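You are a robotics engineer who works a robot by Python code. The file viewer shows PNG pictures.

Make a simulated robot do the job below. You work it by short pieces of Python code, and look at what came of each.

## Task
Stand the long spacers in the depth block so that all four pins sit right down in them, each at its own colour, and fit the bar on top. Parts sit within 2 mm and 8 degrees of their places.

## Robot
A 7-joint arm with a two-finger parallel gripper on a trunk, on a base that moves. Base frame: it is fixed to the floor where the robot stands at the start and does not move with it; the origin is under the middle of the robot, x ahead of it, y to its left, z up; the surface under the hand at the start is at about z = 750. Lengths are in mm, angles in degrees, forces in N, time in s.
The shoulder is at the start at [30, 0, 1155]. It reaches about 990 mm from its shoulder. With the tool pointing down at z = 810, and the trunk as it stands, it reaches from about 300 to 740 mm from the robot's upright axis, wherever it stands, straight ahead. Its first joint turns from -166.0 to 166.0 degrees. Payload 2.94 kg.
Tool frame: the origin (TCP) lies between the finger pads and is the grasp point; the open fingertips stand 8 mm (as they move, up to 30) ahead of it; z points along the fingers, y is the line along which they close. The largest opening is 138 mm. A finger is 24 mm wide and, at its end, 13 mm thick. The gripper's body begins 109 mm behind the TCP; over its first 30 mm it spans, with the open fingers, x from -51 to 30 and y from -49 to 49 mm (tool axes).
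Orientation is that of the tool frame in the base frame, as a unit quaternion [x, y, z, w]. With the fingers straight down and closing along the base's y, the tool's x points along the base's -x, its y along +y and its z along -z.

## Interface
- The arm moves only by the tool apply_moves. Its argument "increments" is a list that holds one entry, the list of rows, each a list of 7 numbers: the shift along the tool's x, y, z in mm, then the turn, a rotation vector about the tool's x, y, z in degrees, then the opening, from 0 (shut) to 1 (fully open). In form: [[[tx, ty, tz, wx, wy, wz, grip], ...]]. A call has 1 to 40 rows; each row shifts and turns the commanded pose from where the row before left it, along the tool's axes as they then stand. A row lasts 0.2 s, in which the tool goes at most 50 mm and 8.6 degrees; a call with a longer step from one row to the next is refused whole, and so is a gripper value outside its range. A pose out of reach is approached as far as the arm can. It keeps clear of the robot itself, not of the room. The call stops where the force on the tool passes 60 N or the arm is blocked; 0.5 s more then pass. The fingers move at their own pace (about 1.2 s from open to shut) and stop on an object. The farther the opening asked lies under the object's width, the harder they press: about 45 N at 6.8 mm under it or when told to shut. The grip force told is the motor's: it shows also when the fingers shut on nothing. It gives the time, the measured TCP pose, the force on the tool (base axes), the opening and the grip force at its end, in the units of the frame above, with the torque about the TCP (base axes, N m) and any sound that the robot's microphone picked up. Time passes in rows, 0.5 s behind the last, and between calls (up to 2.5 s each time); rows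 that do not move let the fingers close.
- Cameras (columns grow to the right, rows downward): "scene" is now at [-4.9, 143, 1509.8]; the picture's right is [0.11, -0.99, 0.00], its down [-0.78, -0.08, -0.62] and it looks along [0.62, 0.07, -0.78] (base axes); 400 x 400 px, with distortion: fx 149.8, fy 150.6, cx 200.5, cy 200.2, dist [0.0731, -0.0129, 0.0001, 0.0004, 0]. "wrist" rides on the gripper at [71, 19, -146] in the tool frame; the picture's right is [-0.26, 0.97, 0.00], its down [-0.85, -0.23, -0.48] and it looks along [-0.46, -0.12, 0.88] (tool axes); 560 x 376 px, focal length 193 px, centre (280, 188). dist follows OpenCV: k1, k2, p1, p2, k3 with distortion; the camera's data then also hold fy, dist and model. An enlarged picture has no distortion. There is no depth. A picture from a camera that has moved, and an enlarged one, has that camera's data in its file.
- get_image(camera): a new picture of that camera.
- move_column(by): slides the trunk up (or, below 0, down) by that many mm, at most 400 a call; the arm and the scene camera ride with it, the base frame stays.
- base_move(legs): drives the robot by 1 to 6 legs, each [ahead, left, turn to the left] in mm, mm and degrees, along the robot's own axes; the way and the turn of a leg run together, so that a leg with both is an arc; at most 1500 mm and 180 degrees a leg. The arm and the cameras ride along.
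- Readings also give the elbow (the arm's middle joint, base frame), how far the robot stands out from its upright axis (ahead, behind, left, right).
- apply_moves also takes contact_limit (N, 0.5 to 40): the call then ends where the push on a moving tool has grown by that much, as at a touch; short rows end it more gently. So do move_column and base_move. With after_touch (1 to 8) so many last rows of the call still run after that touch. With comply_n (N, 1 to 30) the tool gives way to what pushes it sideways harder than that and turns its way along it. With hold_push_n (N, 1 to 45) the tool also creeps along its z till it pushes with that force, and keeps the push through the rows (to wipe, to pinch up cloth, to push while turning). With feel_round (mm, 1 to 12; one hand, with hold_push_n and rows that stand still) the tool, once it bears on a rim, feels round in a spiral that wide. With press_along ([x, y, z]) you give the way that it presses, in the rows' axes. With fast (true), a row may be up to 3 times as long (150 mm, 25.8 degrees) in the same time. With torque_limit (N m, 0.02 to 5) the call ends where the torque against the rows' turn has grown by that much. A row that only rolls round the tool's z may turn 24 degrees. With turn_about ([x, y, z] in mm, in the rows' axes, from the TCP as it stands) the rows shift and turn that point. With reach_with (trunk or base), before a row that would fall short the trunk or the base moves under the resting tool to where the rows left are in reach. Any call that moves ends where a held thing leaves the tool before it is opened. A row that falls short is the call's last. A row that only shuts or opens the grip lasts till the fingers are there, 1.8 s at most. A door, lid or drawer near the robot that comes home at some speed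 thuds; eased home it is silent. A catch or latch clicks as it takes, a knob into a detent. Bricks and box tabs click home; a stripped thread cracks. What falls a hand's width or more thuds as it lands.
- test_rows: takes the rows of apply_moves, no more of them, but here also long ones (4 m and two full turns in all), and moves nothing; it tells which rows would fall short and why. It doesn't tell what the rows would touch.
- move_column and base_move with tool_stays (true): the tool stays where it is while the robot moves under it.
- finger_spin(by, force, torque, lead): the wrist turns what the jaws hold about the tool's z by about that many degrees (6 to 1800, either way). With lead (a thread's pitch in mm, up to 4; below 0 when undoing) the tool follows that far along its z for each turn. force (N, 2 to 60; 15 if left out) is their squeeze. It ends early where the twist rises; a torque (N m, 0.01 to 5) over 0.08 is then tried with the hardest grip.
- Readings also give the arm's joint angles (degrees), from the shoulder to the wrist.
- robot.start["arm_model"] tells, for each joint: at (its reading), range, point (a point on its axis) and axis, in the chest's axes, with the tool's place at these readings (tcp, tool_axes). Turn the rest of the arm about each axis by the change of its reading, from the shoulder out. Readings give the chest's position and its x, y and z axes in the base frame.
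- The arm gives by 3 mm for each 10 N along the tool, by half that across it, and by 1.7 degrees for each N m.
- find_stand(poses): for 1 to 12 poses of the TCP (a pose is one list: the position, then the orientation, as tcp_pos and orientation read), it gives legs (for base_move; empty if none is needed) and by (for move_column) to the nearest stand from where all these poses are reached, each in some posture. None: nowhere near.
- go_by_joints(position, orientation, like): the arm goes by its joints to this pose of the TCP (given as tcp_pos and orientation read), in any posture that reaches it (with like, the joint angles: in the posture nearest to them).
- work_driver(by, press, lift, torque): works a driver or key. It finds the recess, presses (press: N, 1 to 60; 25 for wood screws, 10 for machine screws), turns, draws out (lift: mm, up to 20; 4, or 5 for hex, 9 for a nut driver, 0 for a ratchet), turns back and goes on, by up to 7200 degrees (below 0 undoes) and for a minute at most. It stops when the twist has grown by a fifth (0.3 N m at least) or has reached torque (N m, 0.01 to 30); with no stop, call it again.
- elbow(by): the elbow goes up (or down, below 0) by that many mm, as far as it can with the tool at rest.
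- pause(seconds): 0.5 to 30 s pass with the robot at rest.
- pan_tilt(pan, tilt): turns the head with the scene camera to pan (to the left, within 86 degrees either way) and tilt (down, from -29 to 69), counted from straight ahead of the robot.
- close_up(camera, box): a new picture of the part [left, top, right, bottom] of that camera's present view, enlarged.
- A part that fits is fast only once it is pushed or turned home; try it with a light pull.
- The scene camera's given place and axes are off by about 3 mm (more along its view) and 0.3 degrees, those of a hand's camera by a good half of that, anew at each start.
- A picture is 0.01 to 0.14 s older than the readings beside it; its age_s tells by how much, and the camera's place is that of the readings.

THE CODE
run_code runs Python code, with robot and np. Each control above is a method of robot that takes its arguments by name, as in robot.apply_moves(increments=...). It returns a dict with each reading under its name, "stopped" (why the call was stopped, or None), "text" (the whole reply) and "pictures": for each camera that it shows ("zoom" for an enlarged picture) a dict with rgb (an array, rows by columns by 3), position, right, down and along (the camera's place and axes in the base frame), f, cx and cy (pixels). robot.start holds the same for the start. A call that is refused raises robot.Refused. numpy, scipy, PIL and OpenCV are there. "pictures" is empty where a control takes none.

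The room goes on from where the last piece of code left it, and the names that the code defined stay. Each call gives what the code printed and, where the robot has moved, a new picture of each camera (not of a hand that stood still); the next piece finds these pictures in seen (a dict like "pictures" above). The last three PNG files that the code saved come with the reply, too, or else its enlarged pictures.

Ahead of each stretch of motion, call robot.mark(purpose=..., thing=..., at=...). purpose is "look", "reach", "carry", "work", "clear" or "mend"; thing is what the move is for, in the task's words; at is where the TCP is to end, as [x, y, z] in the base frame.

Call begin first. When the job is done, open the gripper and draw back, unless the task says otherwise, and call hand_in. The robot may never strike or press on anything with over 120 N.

Request:
begin()

```text
The code runs in /workdir/runs/start0.
clock: 0.0
tcp_pos: [435.0, 87.7, 1031.3]
orientation: [0.001, 1.0, -0.001, -0.001]
wrist_force: [0.1, 0.2, 0.8]
wrist_torque: [0.01, -0.06, -0.01]
width: 137.6
finger_force: 0.0
joint angles: [-13.3, 13.9, -1.4, 114.9, 0.4, 51.2, 11.6]
elbow: [146.4, 28.0, 1495.6]
trunk travel left (down, up): [-375.0, 79.0]
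robot x, y, heading: [2.5, -1.7, -0.2]
stands out: [486.0, 283.0, 283.0, 283.0]
chest position: [-0.5, 1.3, 1154.9]
chest axes: [[1.0, 0.0, 0.0], [0.0, 1.0, 0.0], [0.0, 0.0, 1.0]]
head pan, tilt: [6.1, 51.6]
at 0 s; pictures: scene, wrist
```

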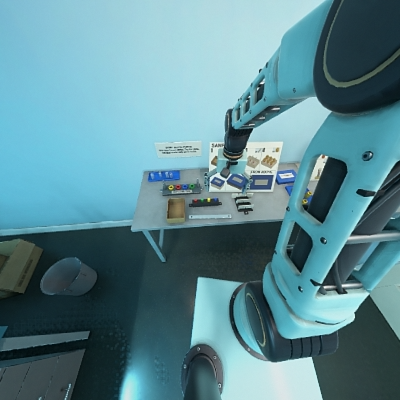

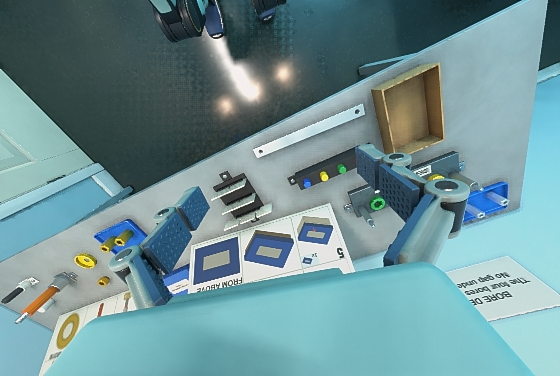

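```python
import numpy as np, cv2
from PIL import Image
print(robot.start.keys())
print(robot.start['text'])
for k,v in robot.start['pictures'].items():
    print(k,{a:b for a,b in v.items() if a!='rgb'})
print(robot.start['arm_model'])
r1=robot.close_up(camera='scene',box=[140,130,300,240])
r2=robot.close_up(camera='scene',box=[145,135,212,202])
r3=robot.close_up(camera='scene',box=[160,175,260,230])
for r in (r1,r2,r3):
    print(r['text'], r['pictures']['zoom']['rgb'].shape)
```

```text
dict_keys(['stopped', 'text', 'clock', 'tcp_pos', 'orientation', 'wrist_force', 'wrist_torque', 'width', 'finger_force', 'joint angles', 'elbow', 'trunk travel left (down, up)', 'robot x, y, heading', 'stands out', 'chest position', 'chest axes', 'head pan, tilt', 'pictures', 'arm_model'])
clock: 0.0
tcp_pos: [435.0, 87.7, 1031.3]
orientation: [0.001, 1.0, -0.001, -0.001]
wrist_force: [0.1, 0.2, 0.8]
wrist_torque: [0.01, -0.06, -0.01]
width: 137.6
finger_force: 0.0
joint angles: [-13.3, 13.9, -1.4, 114.9, 0.4, 51.2, 11.6]
elbow: [146.4, 28.0, 1495.6]
trunk travel left (down, up): [-375.0, 79.0]
robot x, y, heading: [2.5, -1.7, -0.2]
stands out: [486.0, 283.0, 283.0, 283.0]
chest position: [-0.5, 1.3, 1154.9]
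chest axes: [[1.0, 0.0, 0.0], [0.0, 1.0, 0.0], [0.0, 0.0, 1.0]]
head pan, tilt: [6.1, 51.6]
scene {'position': array([  -4.9,  143. , 1509.8]), 'right': array([ 0.1069, -0.9943,  0.    ]), 'down': array([-0.7789, -0.0837, -0.6216]), 'along': array([ 0.618 ,  0.0664, -0.7834]), 'f': 149.8, 'cx': 200.5, 'cy': 200.2, 'fy': 150.6, 'dist': array([ 0.0731, -0.0129,  0.0001,  0.0004,  0.    ]), 'model': 'radial', 'age_s': 0.094}
wrist {'position': array([ 364. ,  105.1, 1176.1]), 'right': array([0.2627, 0.9649, 0.0024]), 'down': array([ 0.848 , -0.2319,  0.4764]), 'along': array([ 0.4603, -0.1232, -0.8792]), 'f': 192.6, 'cx': 280.0, 'cy': 188.0, 'age_s': 0.081}
{'at': [-13.3, 13.9, -1.43, 114.9, 0.45, 51.21, 11.62], 'range': [[-164.0, 164.0], [-84.0, 118.0], [-147.0, 147.0], [2.0, 147.0], [-164.0, 164.0], [-115.0, 115.0], [-172.0, 172.0]], 'point': [[30.0, 0.0, -140.0], [30.0, 0.0, 0.0], [55.3, 6.0, 104.8], [146.7, 26.7, 341.2], [253.1, 48.9, 297.7], [434.8, 86.3, 148.6], [434.8, 86.3, 78.6]], 'axis': [[0.0, 0.0, -1.0], [-0.23, 0.9732, 0.0], [0.2338, 0.0552, 0.9707], [-0.2063, 0.9785, -0.006], [0.7634, 0.1571, -0.6265], [-0.2015, 0.9795, 0.0001], [0.0, 0.0001, -1.0]], 'slides': [False, False, False, False, False, False, False], 'tcp': [434.8, 86.3, -123.4], 'tool_axes': [[-1.0, 0.0, 0.0], [0.0, 1.0, 0.0001], [0.0, 0.0001, -1.0]]}
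2.56 times; it has an f, cx and cy of its own (400, 400, 3)
6.02 times; it has an f, cx and cy of its own (400, 400, 3)
4.04 times; it has an f, cx and cy of its own (400, 400, 3)
at 0 s; pictures: 002_zoom.png, 003_zoom.png, 004_zoom.png
```

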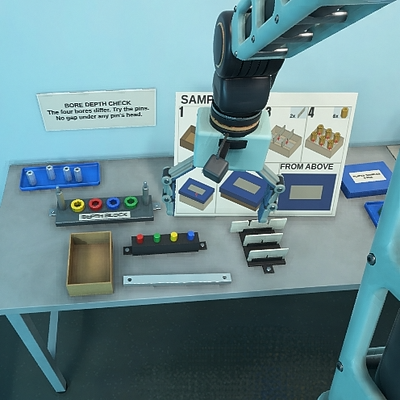

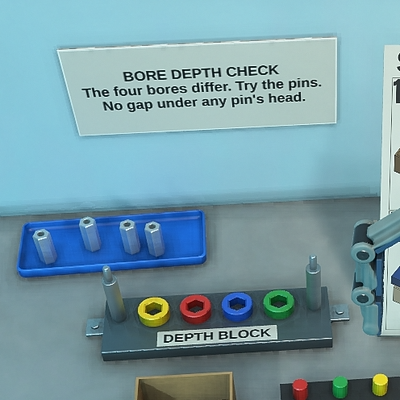

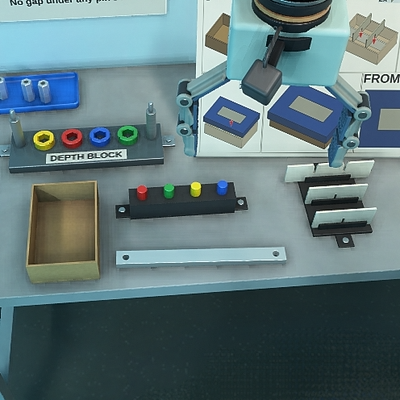

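```python
def save(p,name,scale=2):
    im=Image.fromarray(p['rgb'])
    if scale!=1: im=im.resize((int(im.width*scale),int(im.height*scale)),Image.LANCZOS)
    im.save(name)
Z={}
Z['a']=robot.close_up(camera='scene',box=[146,163,186,203])['pictures']['zoom']
Z['b']=robot.close_up(camera='scene',box=[160,170,205,215])['pictures']['zoom']
Z['c']=robot.close_up(camera='scene',box=[183,182,238,237])['pictures']['zoom']
for k in 'abc':
    save(Z[k],f'z{k}.png',2.5); print({a:b for a,b in Z[k].items() if a!='rgb'})
```

```text
{'position': array([  -4.9,  143. , 1509.8]), 'right': array([ 0.1069, -0.9943,  0.    ]), 'down': array([-0.7789, -0.0837, -0.6216]), 'along': array([ 0.618 ,  0.0664, -0.7834]), 'f': 1512.9, 'cx': 545.5, 'cy': 371.8, 'age_s': 0.094}
{'position': array([  -4.9,  143. , 1509.8]), 'right': array([ 0.1069, -0.9943,  0.    ]), 'down': array([-0.7789, -0.0837, -0.6216]), 'along': array([ 0.618 ,  0.0664, -0.7834]), 'f': 1337.5, 'cx': 359.6, 'cy': 268.1, 'age_s': 0.094}
{'position': array([  -4.9,  143. , 1509.8]), 'right': array([ 0.1069, -0.9943,  0.    ]), 'down': array([-0.7789, -0.0837, -0.6216]), 'along': array([ 0.618 ,  0.0664, -0.7834]), 'f': 1094.6, 'cx': 127.6, 'cy': 132.8, 'age_s': 0.094}
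at 0 s; pictures: za.png, zb.png, zc.png
```

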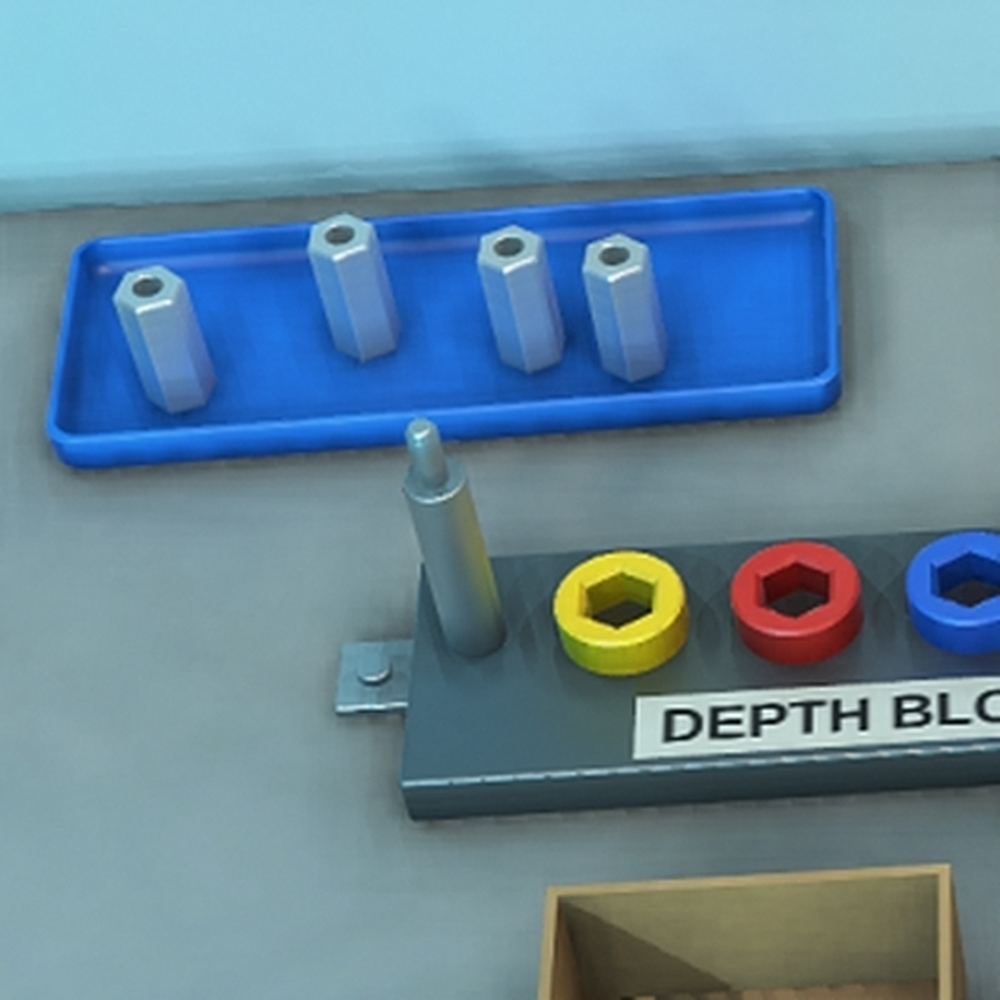

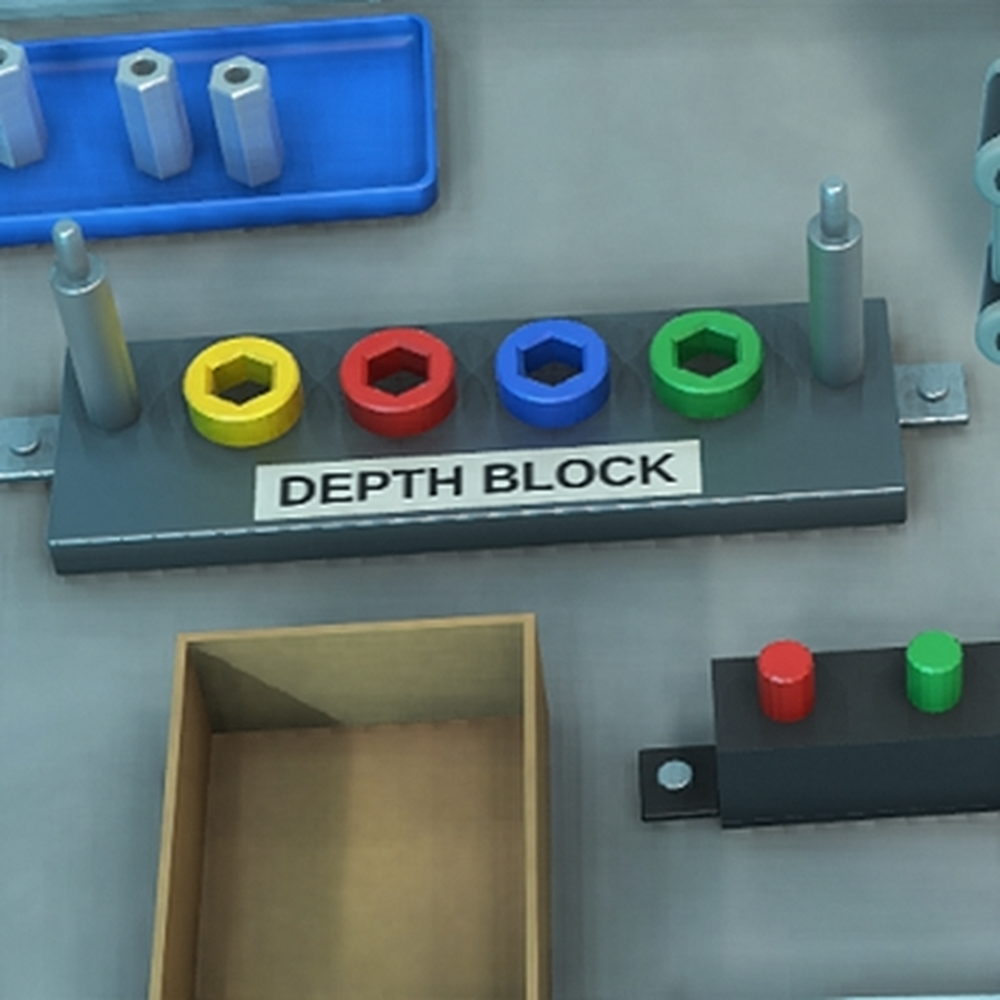

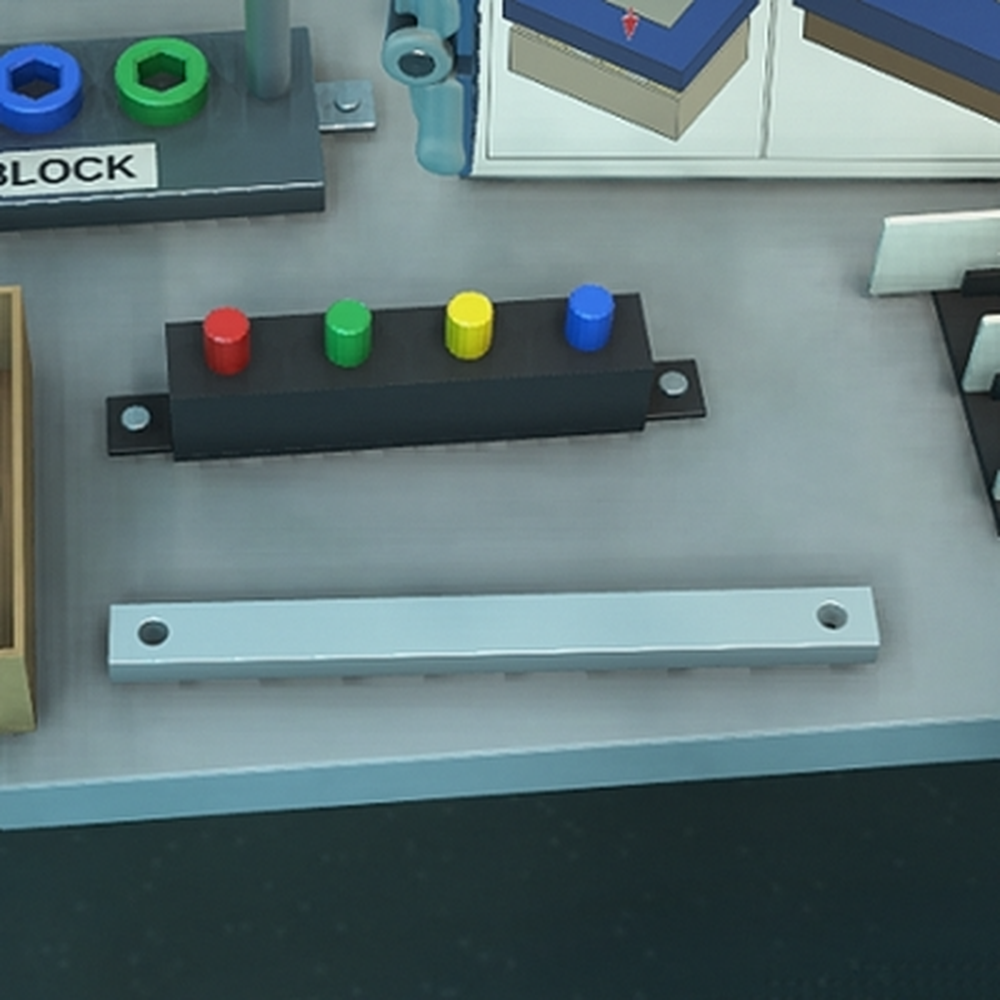

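```python
Z['d']=robot.close_up(camera='wrist',box=[245,90,395,200])['pictures']['zoom']
Z['e']=robot.close_up(camera='wrist',box=[330,140,520,260])['pictures']['zoom']
Z['f']=robot.close_up(camera='scene',box=[255,150,335,230])['pictures']['zoom']
for k in 'def':
    save(Z[k],f'z{k}.png',2); print({a:b for a,b in Z[k].items() if a!='rgb'})
```

```text
{'position': array([ 364. ,  105.1, 1176.1]), 'right': array([0.2627, 0.9649, 0.0024]), 'down': array([ 0.848 , -0.2319,  0.4764]), 'along': array([ 0.4603, -0.1232, -0.8792]), 'f': 658.2, 'cx': 143.3, 'cy': 335.0, 'age_s': 0.081}
{'position': array([ 364. ,  105.1, 1176.1]), 'right': array([0.2627, 0.9649, 0.0024]), 'down': array([ 0.848 , -0.2319,  0.4764]), 'along': array([ 0.4603, -0.1232, -0.8792]), 'f': 567.6, 'cx': -147.4, 'cy': 152.6, 'age_s': 0.081}
{'position': array([  -4.9,  143. , 1509.8]), 'right': array([ 0.1069, -0.9943,  0.    ]), 'down': array([-0.7789, -0.0837, -0.6216]), 'along': array([ 0.618 ,  0.0664, -0.7834]), 'f': 764.4, 'cx': -264.3, 'cy': 250.5, 'age_s': 0.094}
at 0 s; pictures: zd.png, ze.png, zf.png
```

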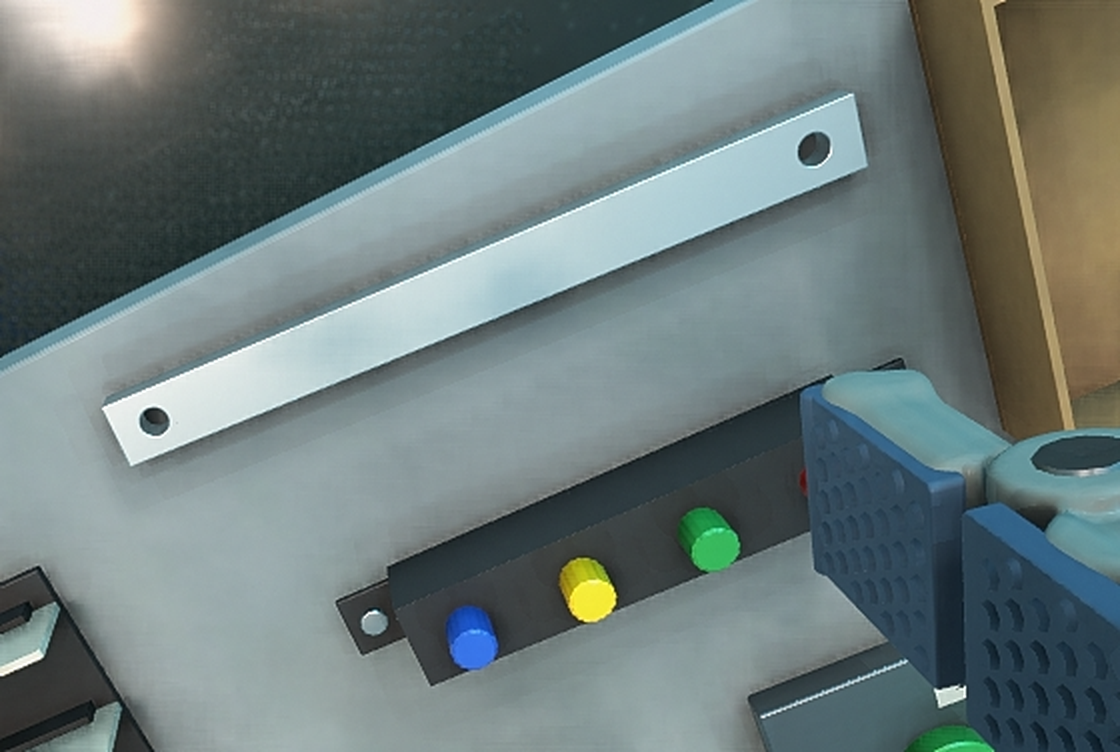

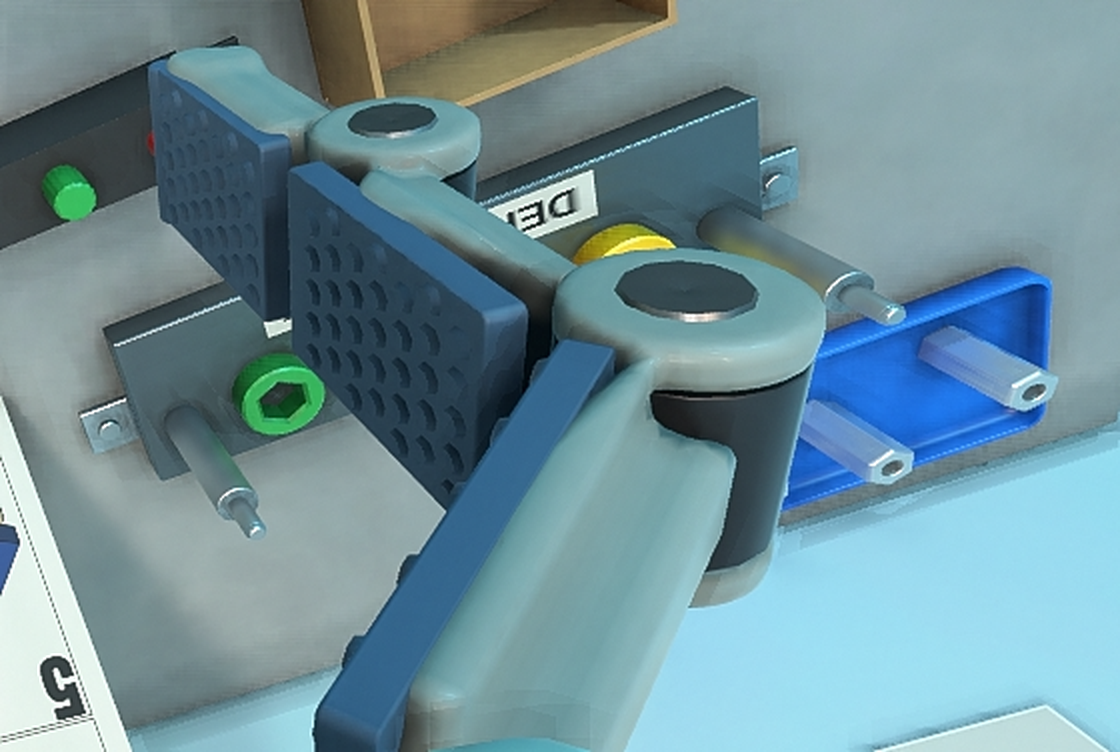

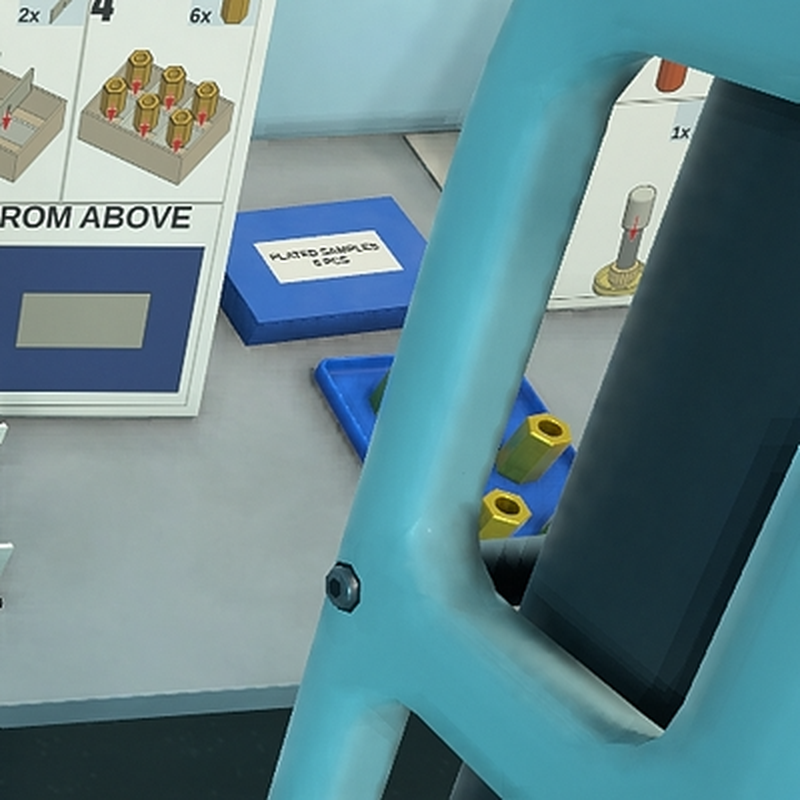

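```python
from scipy.spatial.transform import Rotation as Rot
def ray(p,u,v,s=1):
    u=(u+0.5)/s-0.5; v=(v+0.5)/s-0.5
    d=p['along']+p['right']*(u-p['cx'])/p['f']+p['down']*(v-p['cy'])/p.get('fy',p['f'])
    return np.array(p['position']),d/np.linalg.norm(d)
def atz(p,u,v,z,s=1):
    o,d=ray(p,u,v,s); return o+d*(z-o[2])/d[2]
def tri(*rays):
    A=np.zeros((3,3));b=np.zeros(3)
    for o,d in rays:
        M=np.eye(3)-np.outer(d,d);A+=M;b+=M@o
    X=np.linalg.solve(A,b)
    return X.round(1),[round(float(np.linalg.norm(np.cross(X-o,d))),1) for o,d in rays]
def proj(p,X,s=1):
    X=np.array(X,float)-p['position']
    z=X@p['along']
    return np.stack([((X@p['right'])/z*p['f']+p['cx']+0.5)*s-0.5,((X@p['down'])/z*p.get('fy',p['f'])+p['cy']+0.5)*s-0.5],-1)
a,b,c,d,e=[Z[k] for k in 'abcde']
print('bar hole L',tri(ray(c,153,632,2.5),ray(d,814,149,2)))
print('bar hole R',tri(ray(c,832,615,2.5),ray(d,154,421,2)))
print('bar cnr',tri(ray(c,110,605,2.5),ray(d,867,166,2)),tri(ray(c,109,663,2.5),ray(d,853,94,2)),tri(ray(c,871,587,2.5),ray(d,132,465,2)),tri(ray(c,879,646,2.5),ray(d,103,407,2)))
print('pin green',tri(ray(c,348,316,2.5),ray(d,715,547,2)))
print('pin yellow',tri(ray(c,469,309,2.5),ray(d,593,599,2)))
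print('pin blue',tri(ray(c,590,302,2.5),ray(d,474,647,2)))
print('rack bolt R',tri(ray(c,673,383,2.5),ray(d,373,623,2)))
print('rack top cnr',tri(ray(c,639,294,2.5),ray(d,431,685,2)),tri(ray(c,653,368,2.5),ray(d,397,608,2)))
print('rack bottom cnr',tri(ray(c,645,430,2.5),ray(d,388,567,2)))
print('post R tip',tri(ray(b,833,187,2.5),ray(e,256,531,2)))
print('post L tip',tri(ray(b,65,229,2.5),ray(e,895,314,2)))
print('post R shoulder',tri(ray(b,834,229,2.5),ray(e,238,503,2)))
print('post L shoulder',tri(ray(b,77,273,2.5),ray(e,848,293,2)))
print('green sock',tri(ray(b,706,352,2.5),ray(e,283,402,2)))
print('block cnr',tri(ray(b,905,487,2.5),ray(e,113,343,2)),tri(ray(b,51,541,2.5),ray(e,757,97,2)))
print('block bottom cnr',tri(ray(b,905,520,2.5),ray(e,104,328,2)),tri(ray(b,57,574,2.5),ray(e,729,87,2)))
print('sp1',tri(ray(a,148,287,2.5),ray(e,1033,391,2)))
print('sp2',tri(ray(a,340,235,2.5),ray(e,892,467,2)))
```

```text
bar hole L (array([453.4, 243.8, 766. ]), [2.4, 2.4])
bar hole R (array([475.7,  32.6, 779.3]), [0.2, 0.2])
bar cnr (array([462.8, 259.2, 764.4]), [2.6, 2.6]) (array([441.6, 256.4, 764.1]), [2.3, 2.3]) (array([487.9,  20.7, 778.6]), [0.8, 0.8]) (array([468.5,  17.6, 775. ]), [0.4, 0.4])
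pin green (array([547.8, 190.7, 816.1]), [3.2, 3.2])
pin yellow (array([551.8, 152.1, 821.1]), [2.6, 2.6])
pin blue (array([553.2, 114. , 829.1]), [2.0, 2.0])
rack bolt R (array([560.8,  83.5, 781.5]), [1.3, 1.3])
rack top cnr (array([570.3,  98.1, 814.9]), [1.4, 1.4]) (array([542.7,  93.1, 811.8]), [0.8, 0.8])
rack bottom cnr (array([545.3,  92.3, 774.8]), [0.8, 0.8])
post R tip (array([699.5, 237.5, 834. ]), [4.0, 4.0])
post L tip (array([658.5, 454.7, 834.7]), [3.6, 3.6])
post R shoulder (array([696.5, 236.8, 820.1]), [4.1, 4.1])
post L shoulder (array([660.1, 455.3, 815.9]), [3.3, 3.3])
green sock (array([689.7, 275.6, 771.8]), [3.7, 3.7])
block cnr (array([635.7, 207.6, 779.1]), [4.2, 4.2]) (array([603.1, 458.1, 761.4]), [3.6, 3.6])
block bottom cnr (array([637.1, 208.1, 763.7]), [3.6, 3.6]) (array([604.5, 460. , 745.1]), [3.1, 3.1])
sp1 (array([758.1, 570.7, 782.7]), [3.7, 3.7])
sp2 (array([785.9, 523.2, 782.1]), [3.7, 3.7])
at 0 s; pictures: none, as the robot has not moved
```

```python
Z['g']=robot.close_up(camera='scene',box=[110,200,270,360])['pictures']['zoom']
Z['h']=robot.close_up(camera='scene',box=[190,125,300,235])['pictures']['zoom']
Z['i']=robot.close_up(camera='scene',box=[20,130,220,330])['pictures']['zoom']
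for k in 'ghi': save(Z[k],f'z{k}.png',2)
np.set_printoptions(suppress=True,precision=2,linewidth=160)
print('edge',atz(c,0,788,750,2.5),atz(c,999,717,750,2.5))
print('wall',atz(a,0,212,750,2.5),atz(a,999,160,750,2.5))
for n,(u,v) in dict(s1=(175,388),s2=(364,338),s3=(531,349),s4=(632,358)).items(): print(n,atz(a,u,v,752,2.5))
for n,(u,v) in dict(s1=(148,287),s2=(340,235),s3=(509,247),s4=(615,255)).items(): print(n,atz(a,u,v,797,2.5))
for n,(u,v) in dict(y=(241,380),r=(398,370),b=(552,361),g=(706,352)).items(): print(n,atz(b,u,v,778,2.5))
print('bar',atz(c,153,632,760,2.5),atz(c,832,615,760,2.5))
print('poster',atz(c,470,178,750,2.5))
```

```text
edge [402.87 287.5  750.  ] [462.11 -24.69 750.  ]
wall [825.69 646.6  750.  ] [881.55 350.68 750.  ]
s1 [754.83 569.88 752.  ]
s2 [781.2  521.34 752.  ]
s3 [781.84 471.71 752.  ]
s4 [781.25 441.6  752.  ]
s1 [748.29 564.19 797.  ]
s2 [775.1  517.02 797.  ]
s3 [775.26 468.45 797.  ]
s4 [775.16 438.09 797.  ]
y [662.1  413.49 778.  ]
r [671.2  367.47 778.  ]
b [679.84 322.04 778.  ]
g [688.51 276.4  778.  ]
bar [458.62 246.78 760.  ] [488.48  29.44 760.  ]
poster [673.33 159.8  750.  ]
at 0 s; pictures: zg.png, zh.png, zi.png
```

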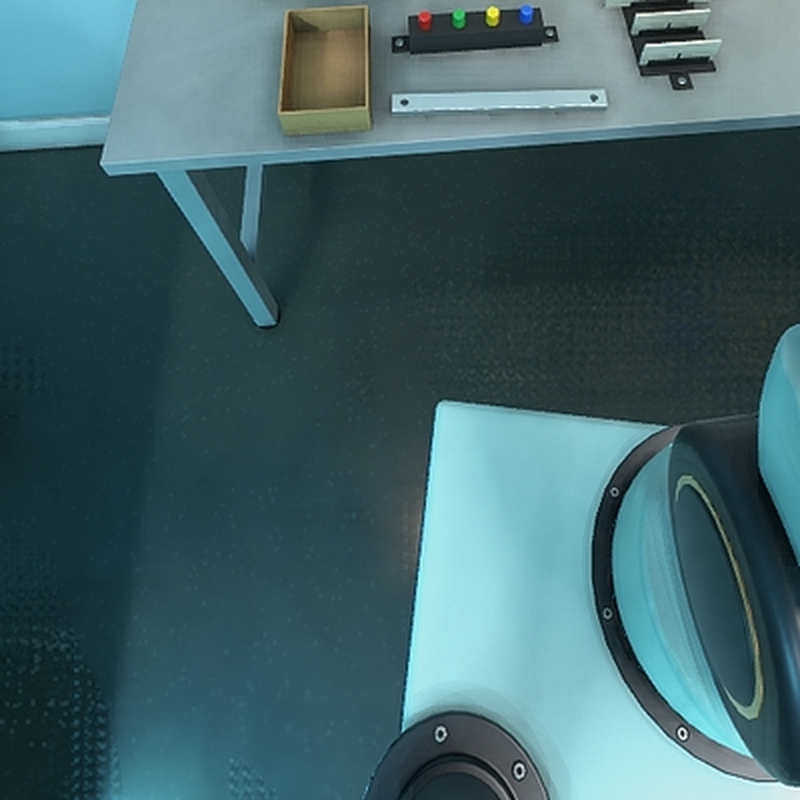

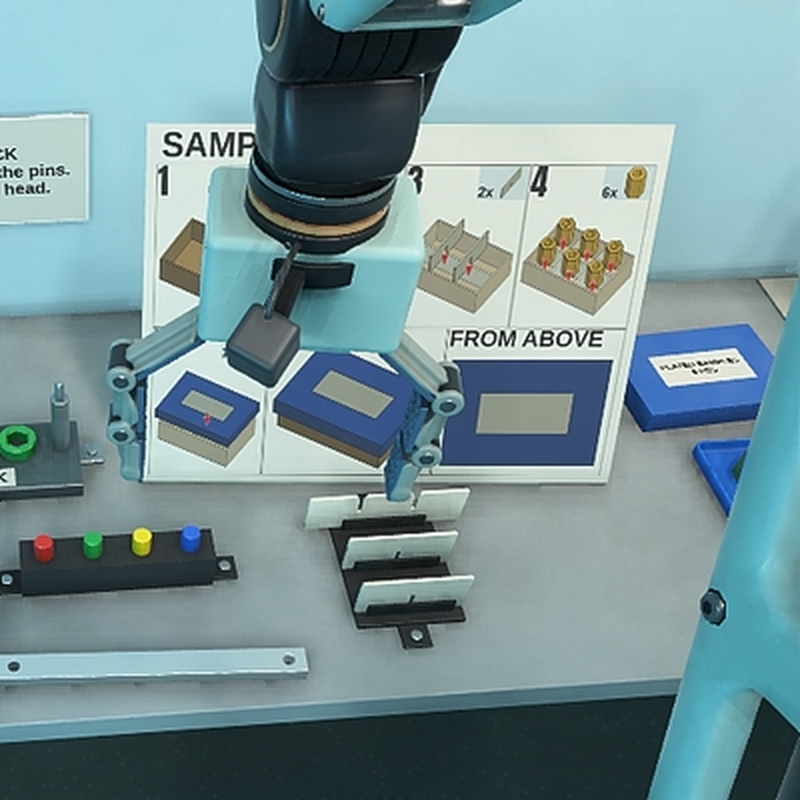

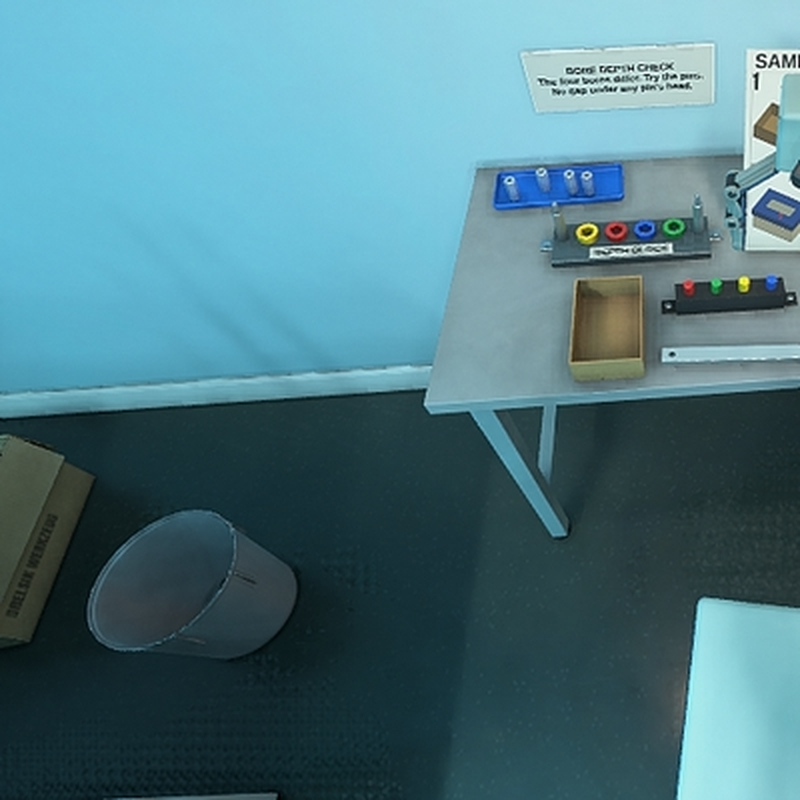

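```python
g,h,i_=Z['g'],Z['h'],Z['i']
TH=np.radians(10.7); U=np.array([np.cos(TH),np.sin(TH),0]); V=np.array([-np.sin(TH),np.cos(TH),0])
def uv(X): X=np.array(X,float); return np.array([X@U,X@V,X[2]])
def xy(u,v,z): return U*u+V*v+np.array([0,0,z])
print('table corner',uv(atz(g,101,162,750,2)), 'edge R',uv(atz(g,799,117,750,2)))
print('leg foot',uv(atz(g,256,325,0,2)),uv(atz(g,277,324,0,2)),uv(atz(g,279,308,0,2)))
print('leg top',uv(atz(g,158,172,715,2)),uv(atz(g,188,171,715,2)))
for z in (300,400,450,500,550,600): print(z,'base corner',atz(g,438,401,z,2),atz(g,402,728,z,2),atz(g,670,427,z,2))
print('wall foot',uv(atz(i_,5,417,0,2)),uv(atz(i_,425,390,0,2)))
print('bin',uv(atz(i_,297,590,0,2)),uv(atz(i_,237,545,300,2)))
print('table back',uv(atz(i_,476,168,750,2)),uv(atz(i_,740,156,750,2)))
print('poster bottom',uv(atz(h,143,482,750,2)),uv(atz(h,609,484,750,2)))
for z in (950,980,1000,1020): print('poster top',uv(atz(h,147,124,z,2)),uv(atz(h,675,124,z,2)))
for n,P in dict(s1=[754.8,569.9,752],s2=[781.2,521.3,752],s3=[781.8,471.7,752],s4=[781.3,441.6,752],y=[662,413.5,778],g=[688.5,276.4,778],bar=[473,138,760],pb=[553,114,829]).items(): print(n,uv(P))
Z['j']=robot.close_up(camera='scene',box=[125,135,175,185])['pictures']['zoom']; save(Z['j'],'zj.png',2.5)
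Z['k']=robot.close_up(camera='wrist',box=[430,170,560,300])['pictures']['zoom']; save(Z['k'],'zk.png',2)
Z['l']=robot.close_up(camera='wrist',box=[100,170,230,320])['pictures']['zoom']; save(Z['l'],'zl.png',2)
```

```text
table corner [451.95 495.38 750.  ] edge R [ 446.7  -294.32  750.  ]
leg foot [499.63 478.2    0.  ] [498.3  438.25   0.  ] [528.32 436.24   0.  ]
leg top [453.6  443.99 715.  ] [452.14 409.9  715.  ]
300 base corner [245.34 189.23 300.  ] [-104.52  190.    300.  ] [ 247.06 -142.16  300.  ]
400 base corner [224.66 185.41 400.  ] [-96.29 186.11 400.  ] [ 226.23 -118.59  400.  ]
450 base corner [214.32 183.5  450.  ] [-92.17 184.17 450.  ] [ 215.82 -106.8   450.  ]
500 base corner [203.97 181.59 500.  ] [-88.05 182.23 500.  ] [205.4  -95.02 500.  ]
550 base corner [193.63 179.68 550.  ] [-83.94 180.29 550.  ] [194.99 -83.23 550.  ]
600 base corner [183.29 177.77 600.  ] [-79.82 178.34 600.  ] [184.58 -71.45 600.  ]
wall foot [ 923.61 1944.81    0.  ] [917.3  851.22   0.  ]
bin [ 427.25 1033.26   -0.  ] [435.08 993.11 300.  ]
table back [932.61 498.97 750.  ] [927.58  13.09 750.  ]
poster bottom [691.46  31.43 750.  ] [ 655.13 -392.98  750.  ]
poster top [953.37   6.43 950.  ] [ 914.64 -478.73  950.  ]
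poster top [903.44  13.67 980.  ] [ 866.79 -445.49  980.  ]
poster top [ 870.16   18.49 1000.  ] [ 834.89 -423.34 1000.  ]
poster top [ 836.87   23.31 1020.  ] [ 802.99 -401.18 1020.  ]
s1 [847.49 419.85 752.  ]
s2 [864.41 367.19 752.  ]
s3 [855.79 318.34 752.  ]
s4 [849.71 288.86 752.  ]
y [727.26 283.4  778.  ]
g [727.85 143.76 778.  ]
bar [490.4   47.78 760.  ]
pb [564.55   9.34 829.  ]
at 0 s; pictures: zj.png, zk.png, zl.png
```

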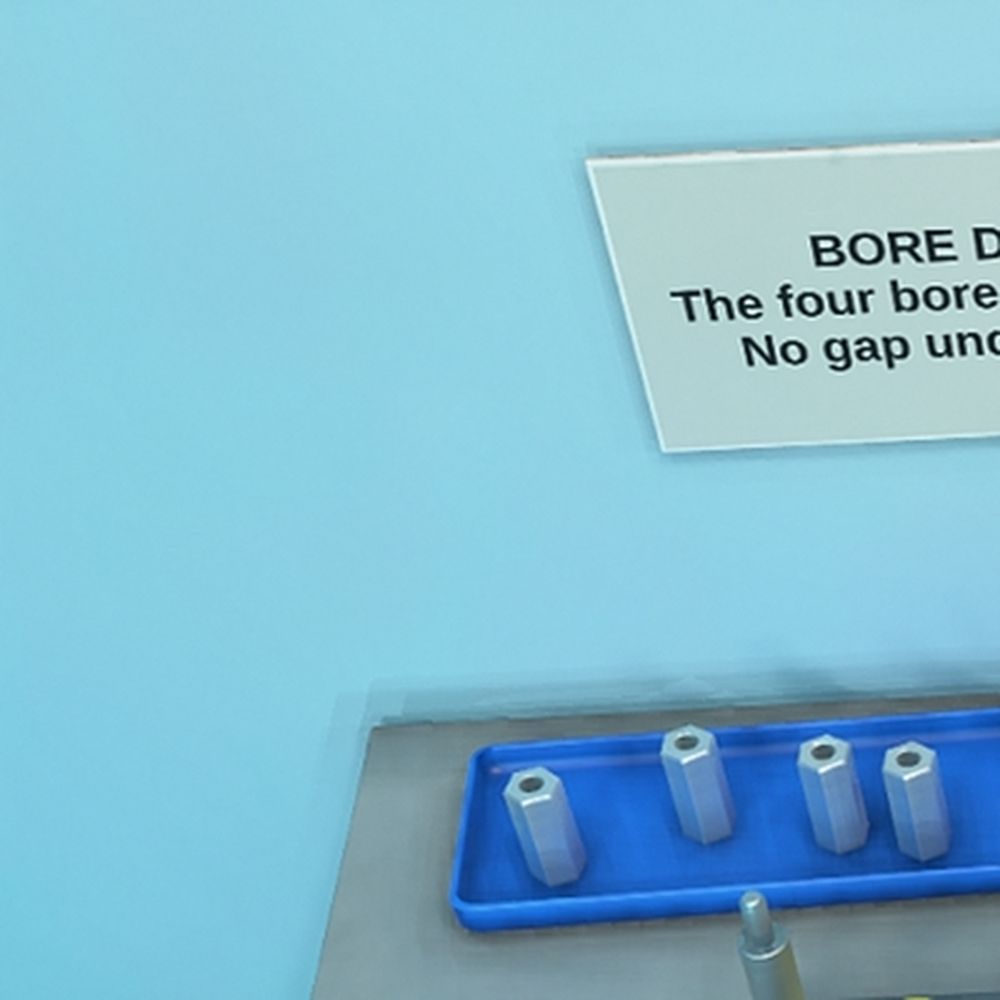

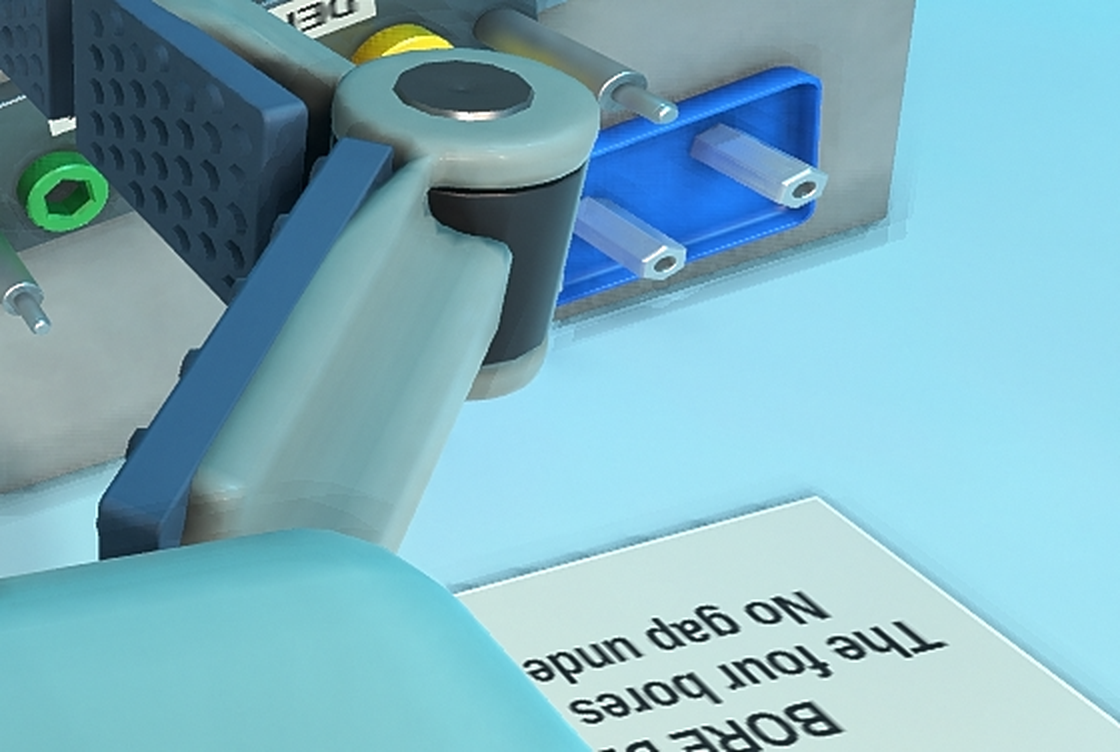

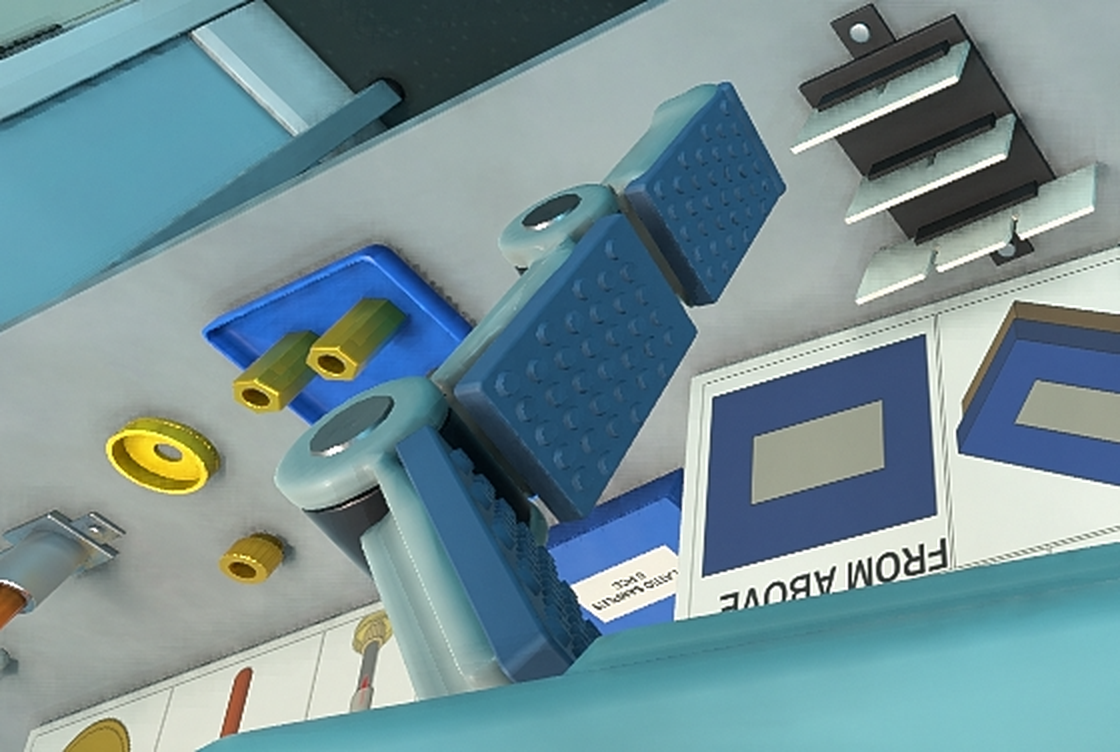

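```python
LOG=[]
def pose_of(r): return np.array(r['tcp_pos'],float), Rot.from_quat(r['orientation']).as_matrix()
def show(r):
    print({k:r[k] for k in ('stopped','clock','tcp_pos','orientation','wrist_force','wrist_torque','width','finger_force','joint angles','robot x, y, heading') if k in r})
for k in Z: Z[k]['tcp']=pose_of(robot.start); Z[k]['st']=0
robot.mark(purpose='reach',thing='pins and long spacers',at=[float(x) for x in xy(613,349,1031)])
r=robot.base_move(legs=[[152,278,10.9]])
last=r; print(r['text'])
```

```text
clock: 3.1
tcp_pos: [541.6, 449.9, 1031.2]
orientation: [-0.088, 0.996, 0.0, 0.0]
wrist_force: [-0.2, 0.0, -0.3]
wrist_torque: [0.01, -0.01, -0.01]
width: 137.6
finger_force: 0.0
joint angles: [-13.3, 13.9, -1.4, 114.9, 0.4, 51.2, 11.6]
elbow: [267.0, 342.3, 1495.5]
trunk travel left (down, up): [-375.0, 79.0]
robot x, y, heading: [129.9, 286.8, 10.4]
stands out: [486.0, 283.0, 283.0, 283.0]
chest position: [129.7, 287.6, 1154.3]
chest axes: [[0.9841, 0.1774, 0.0003], [-0.1774, 0.9841, 0.0003], [-0.0002, -0.0003, 1.0]]
head pan, tilt: [6.1, 51.6]
at 3 s; pictures: scene, wrist
```

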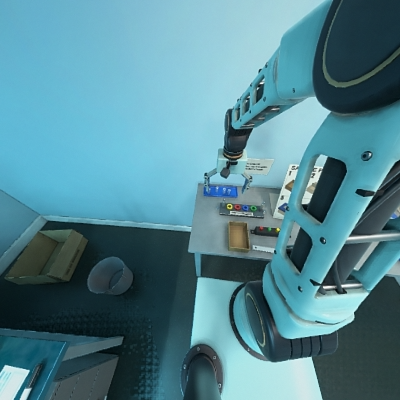

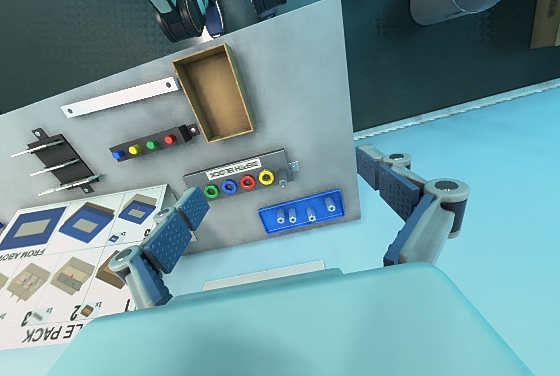

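```python
ST=1
def zoom(name,cam,box,s=2,sv=True):
    r=robot.close_up(camera=cam,box=[int(x) for x in box]); p=r['pictures']['zoom']; p['tcp']=pose_of(last); p['st']=ST; p['cam']=cam
    Z[name]=p
    if sv: save(p,f'{name}.png',s)
    return p
for k in ('a','b','c','f','g','h','i','j'): Z[k]['cam']='scene'
for k in ('d','e','k','l'): Z[k]['cam']='wrist'
zoom('w1t','wrist',[255,180,349,243]); zoom('w1b','wrist',[195,145,305,219]); zoom('w1p','wrist',[105,108,205,175])
print({a:b for a,b in Z['w1t'].items() if a!='rgb'})
```

```text
{'position': array([ 467.4,  456. , 1175.1]), 'right': array([ 0.09,  1.  , -0.  ]), 'down': array([ 0.88, -0.08,  0.47]), 'along': array([ 0.47, -0.04, -0.88]), 'f': 1147.2, 'cx': 148.9, 'cy': 48.0, 'age_s': 0.074, 'tcp': (array([ 541.6,  449.9, 1031.2]), array([[-0.98, -0.18,  0.  ],
       [-0.18,  0.98,  0.  ],
       [-0.  ,  0.  , -1.  ]])), 'st': 1, 'cam': 'wrist'}
at 3 s; pictures: w1t.png, w1b.png, w1p.png
```

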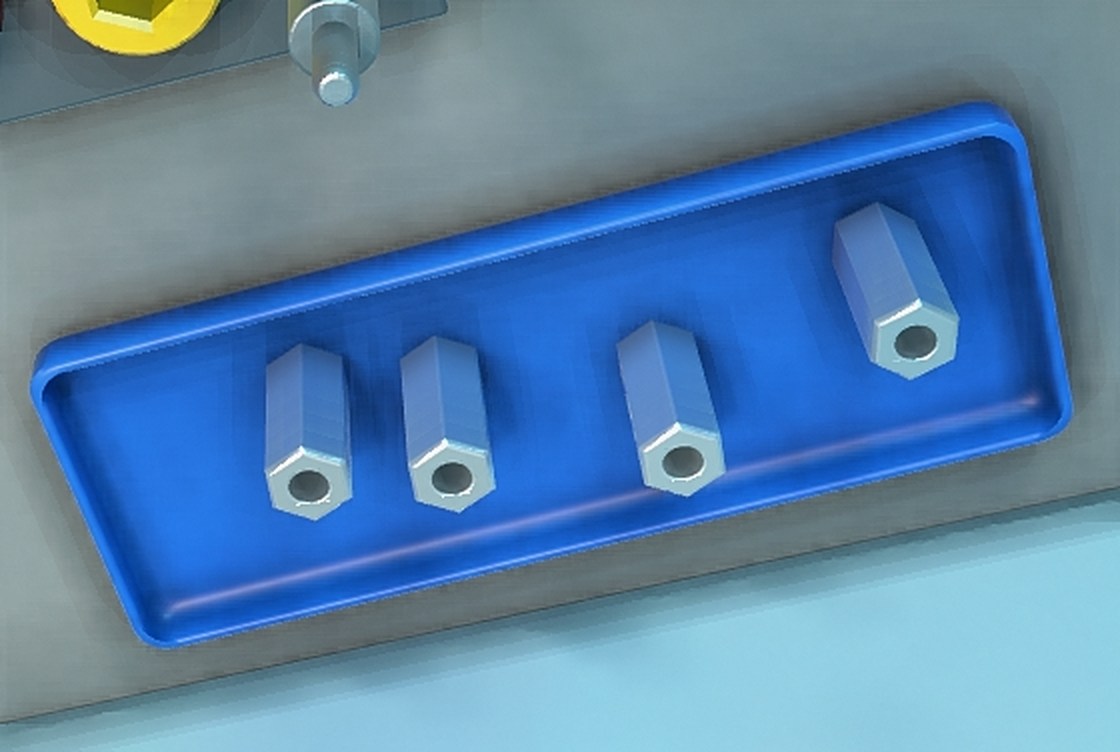

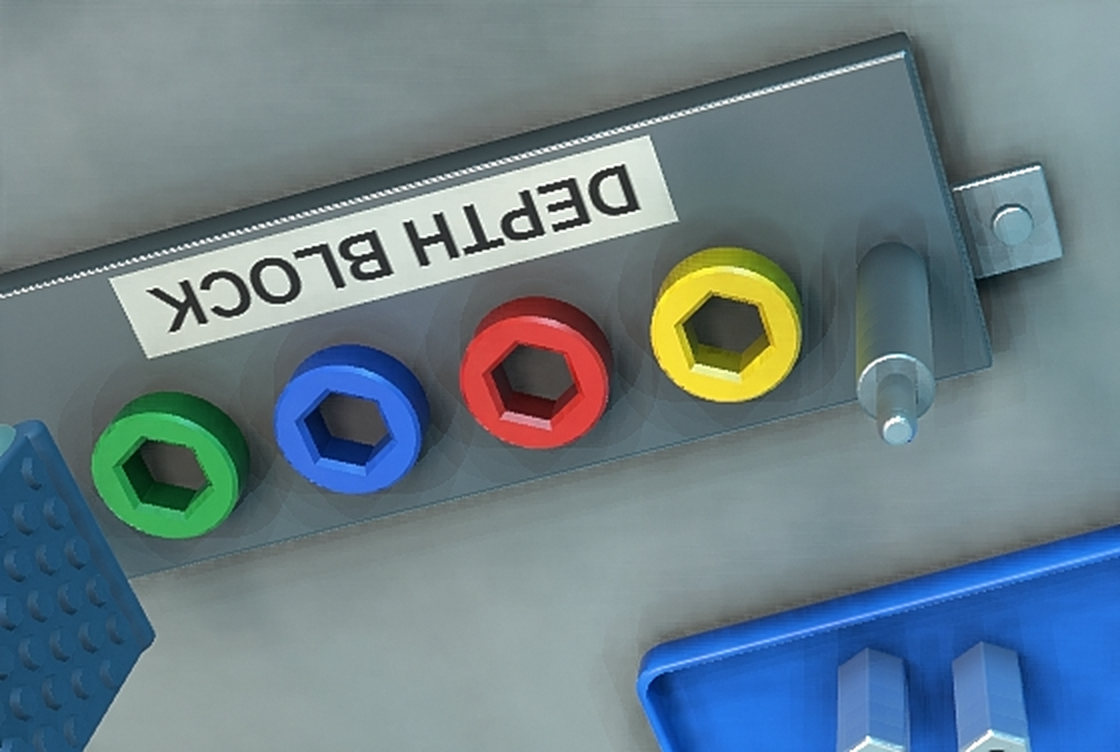

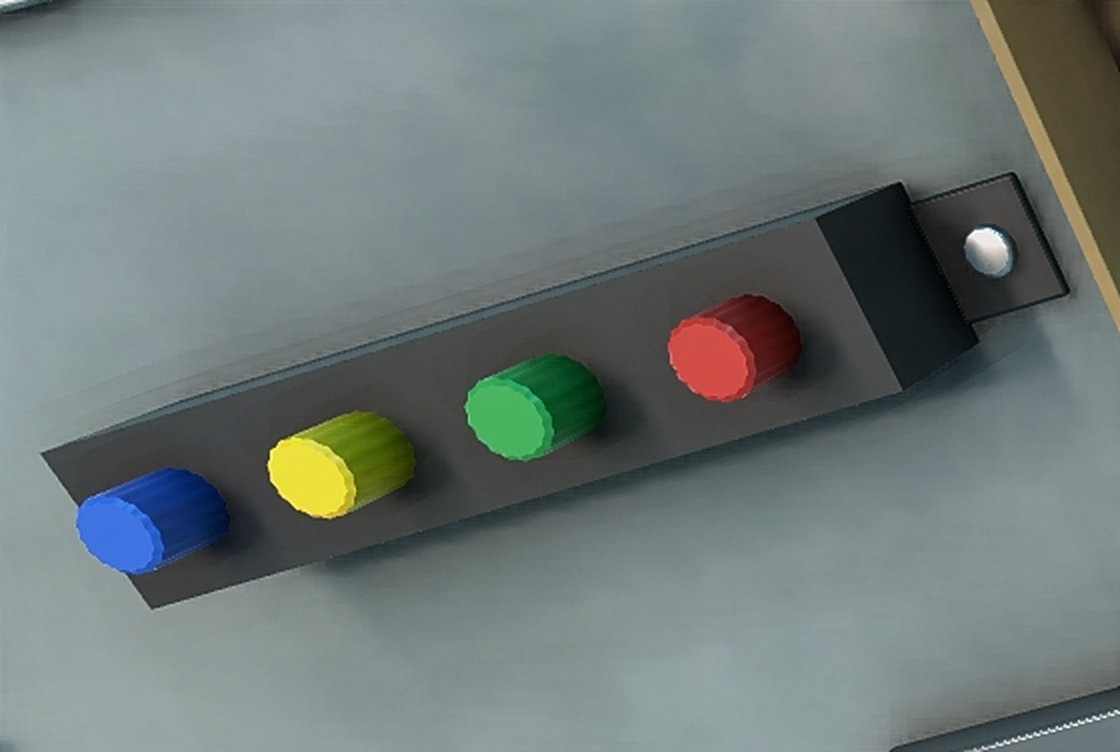

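```python
zoom('s1t','scene',[200,170,245,215],2.5); zoom('s1b','scene',[215,185,270,240],2.5); zoom('w1r','wrist',[55,55,185,142])
print({a:b for a,b in Z['s1t'].items() if a!='rgb'})
```

```text
{'position': array([  98.6,  427.2, 1509.9]), 'right': array([ 0.28, -0.96, -0.  ]), 'down': array([-0.75, -0.22, -0.62]), 'along': array([ 0.6 ,  0.18, -0.78]), 'f': 1339.8, 'cx': 4.6, 'cy': 268.3, 'age_s': 0.088, 'tcp': (array([ 541.6,  449.9, 1031.2]), array([[-0.98, -0.18,  0.  ],
       [-0.18,  0.98,  0.  ],
       [-0.  ,  0.  , -1.  ]])), 'st': 1, 'cam': 'scene'}
at 3 s; pictures: s1t.png, s1b.png, w1r.png
```

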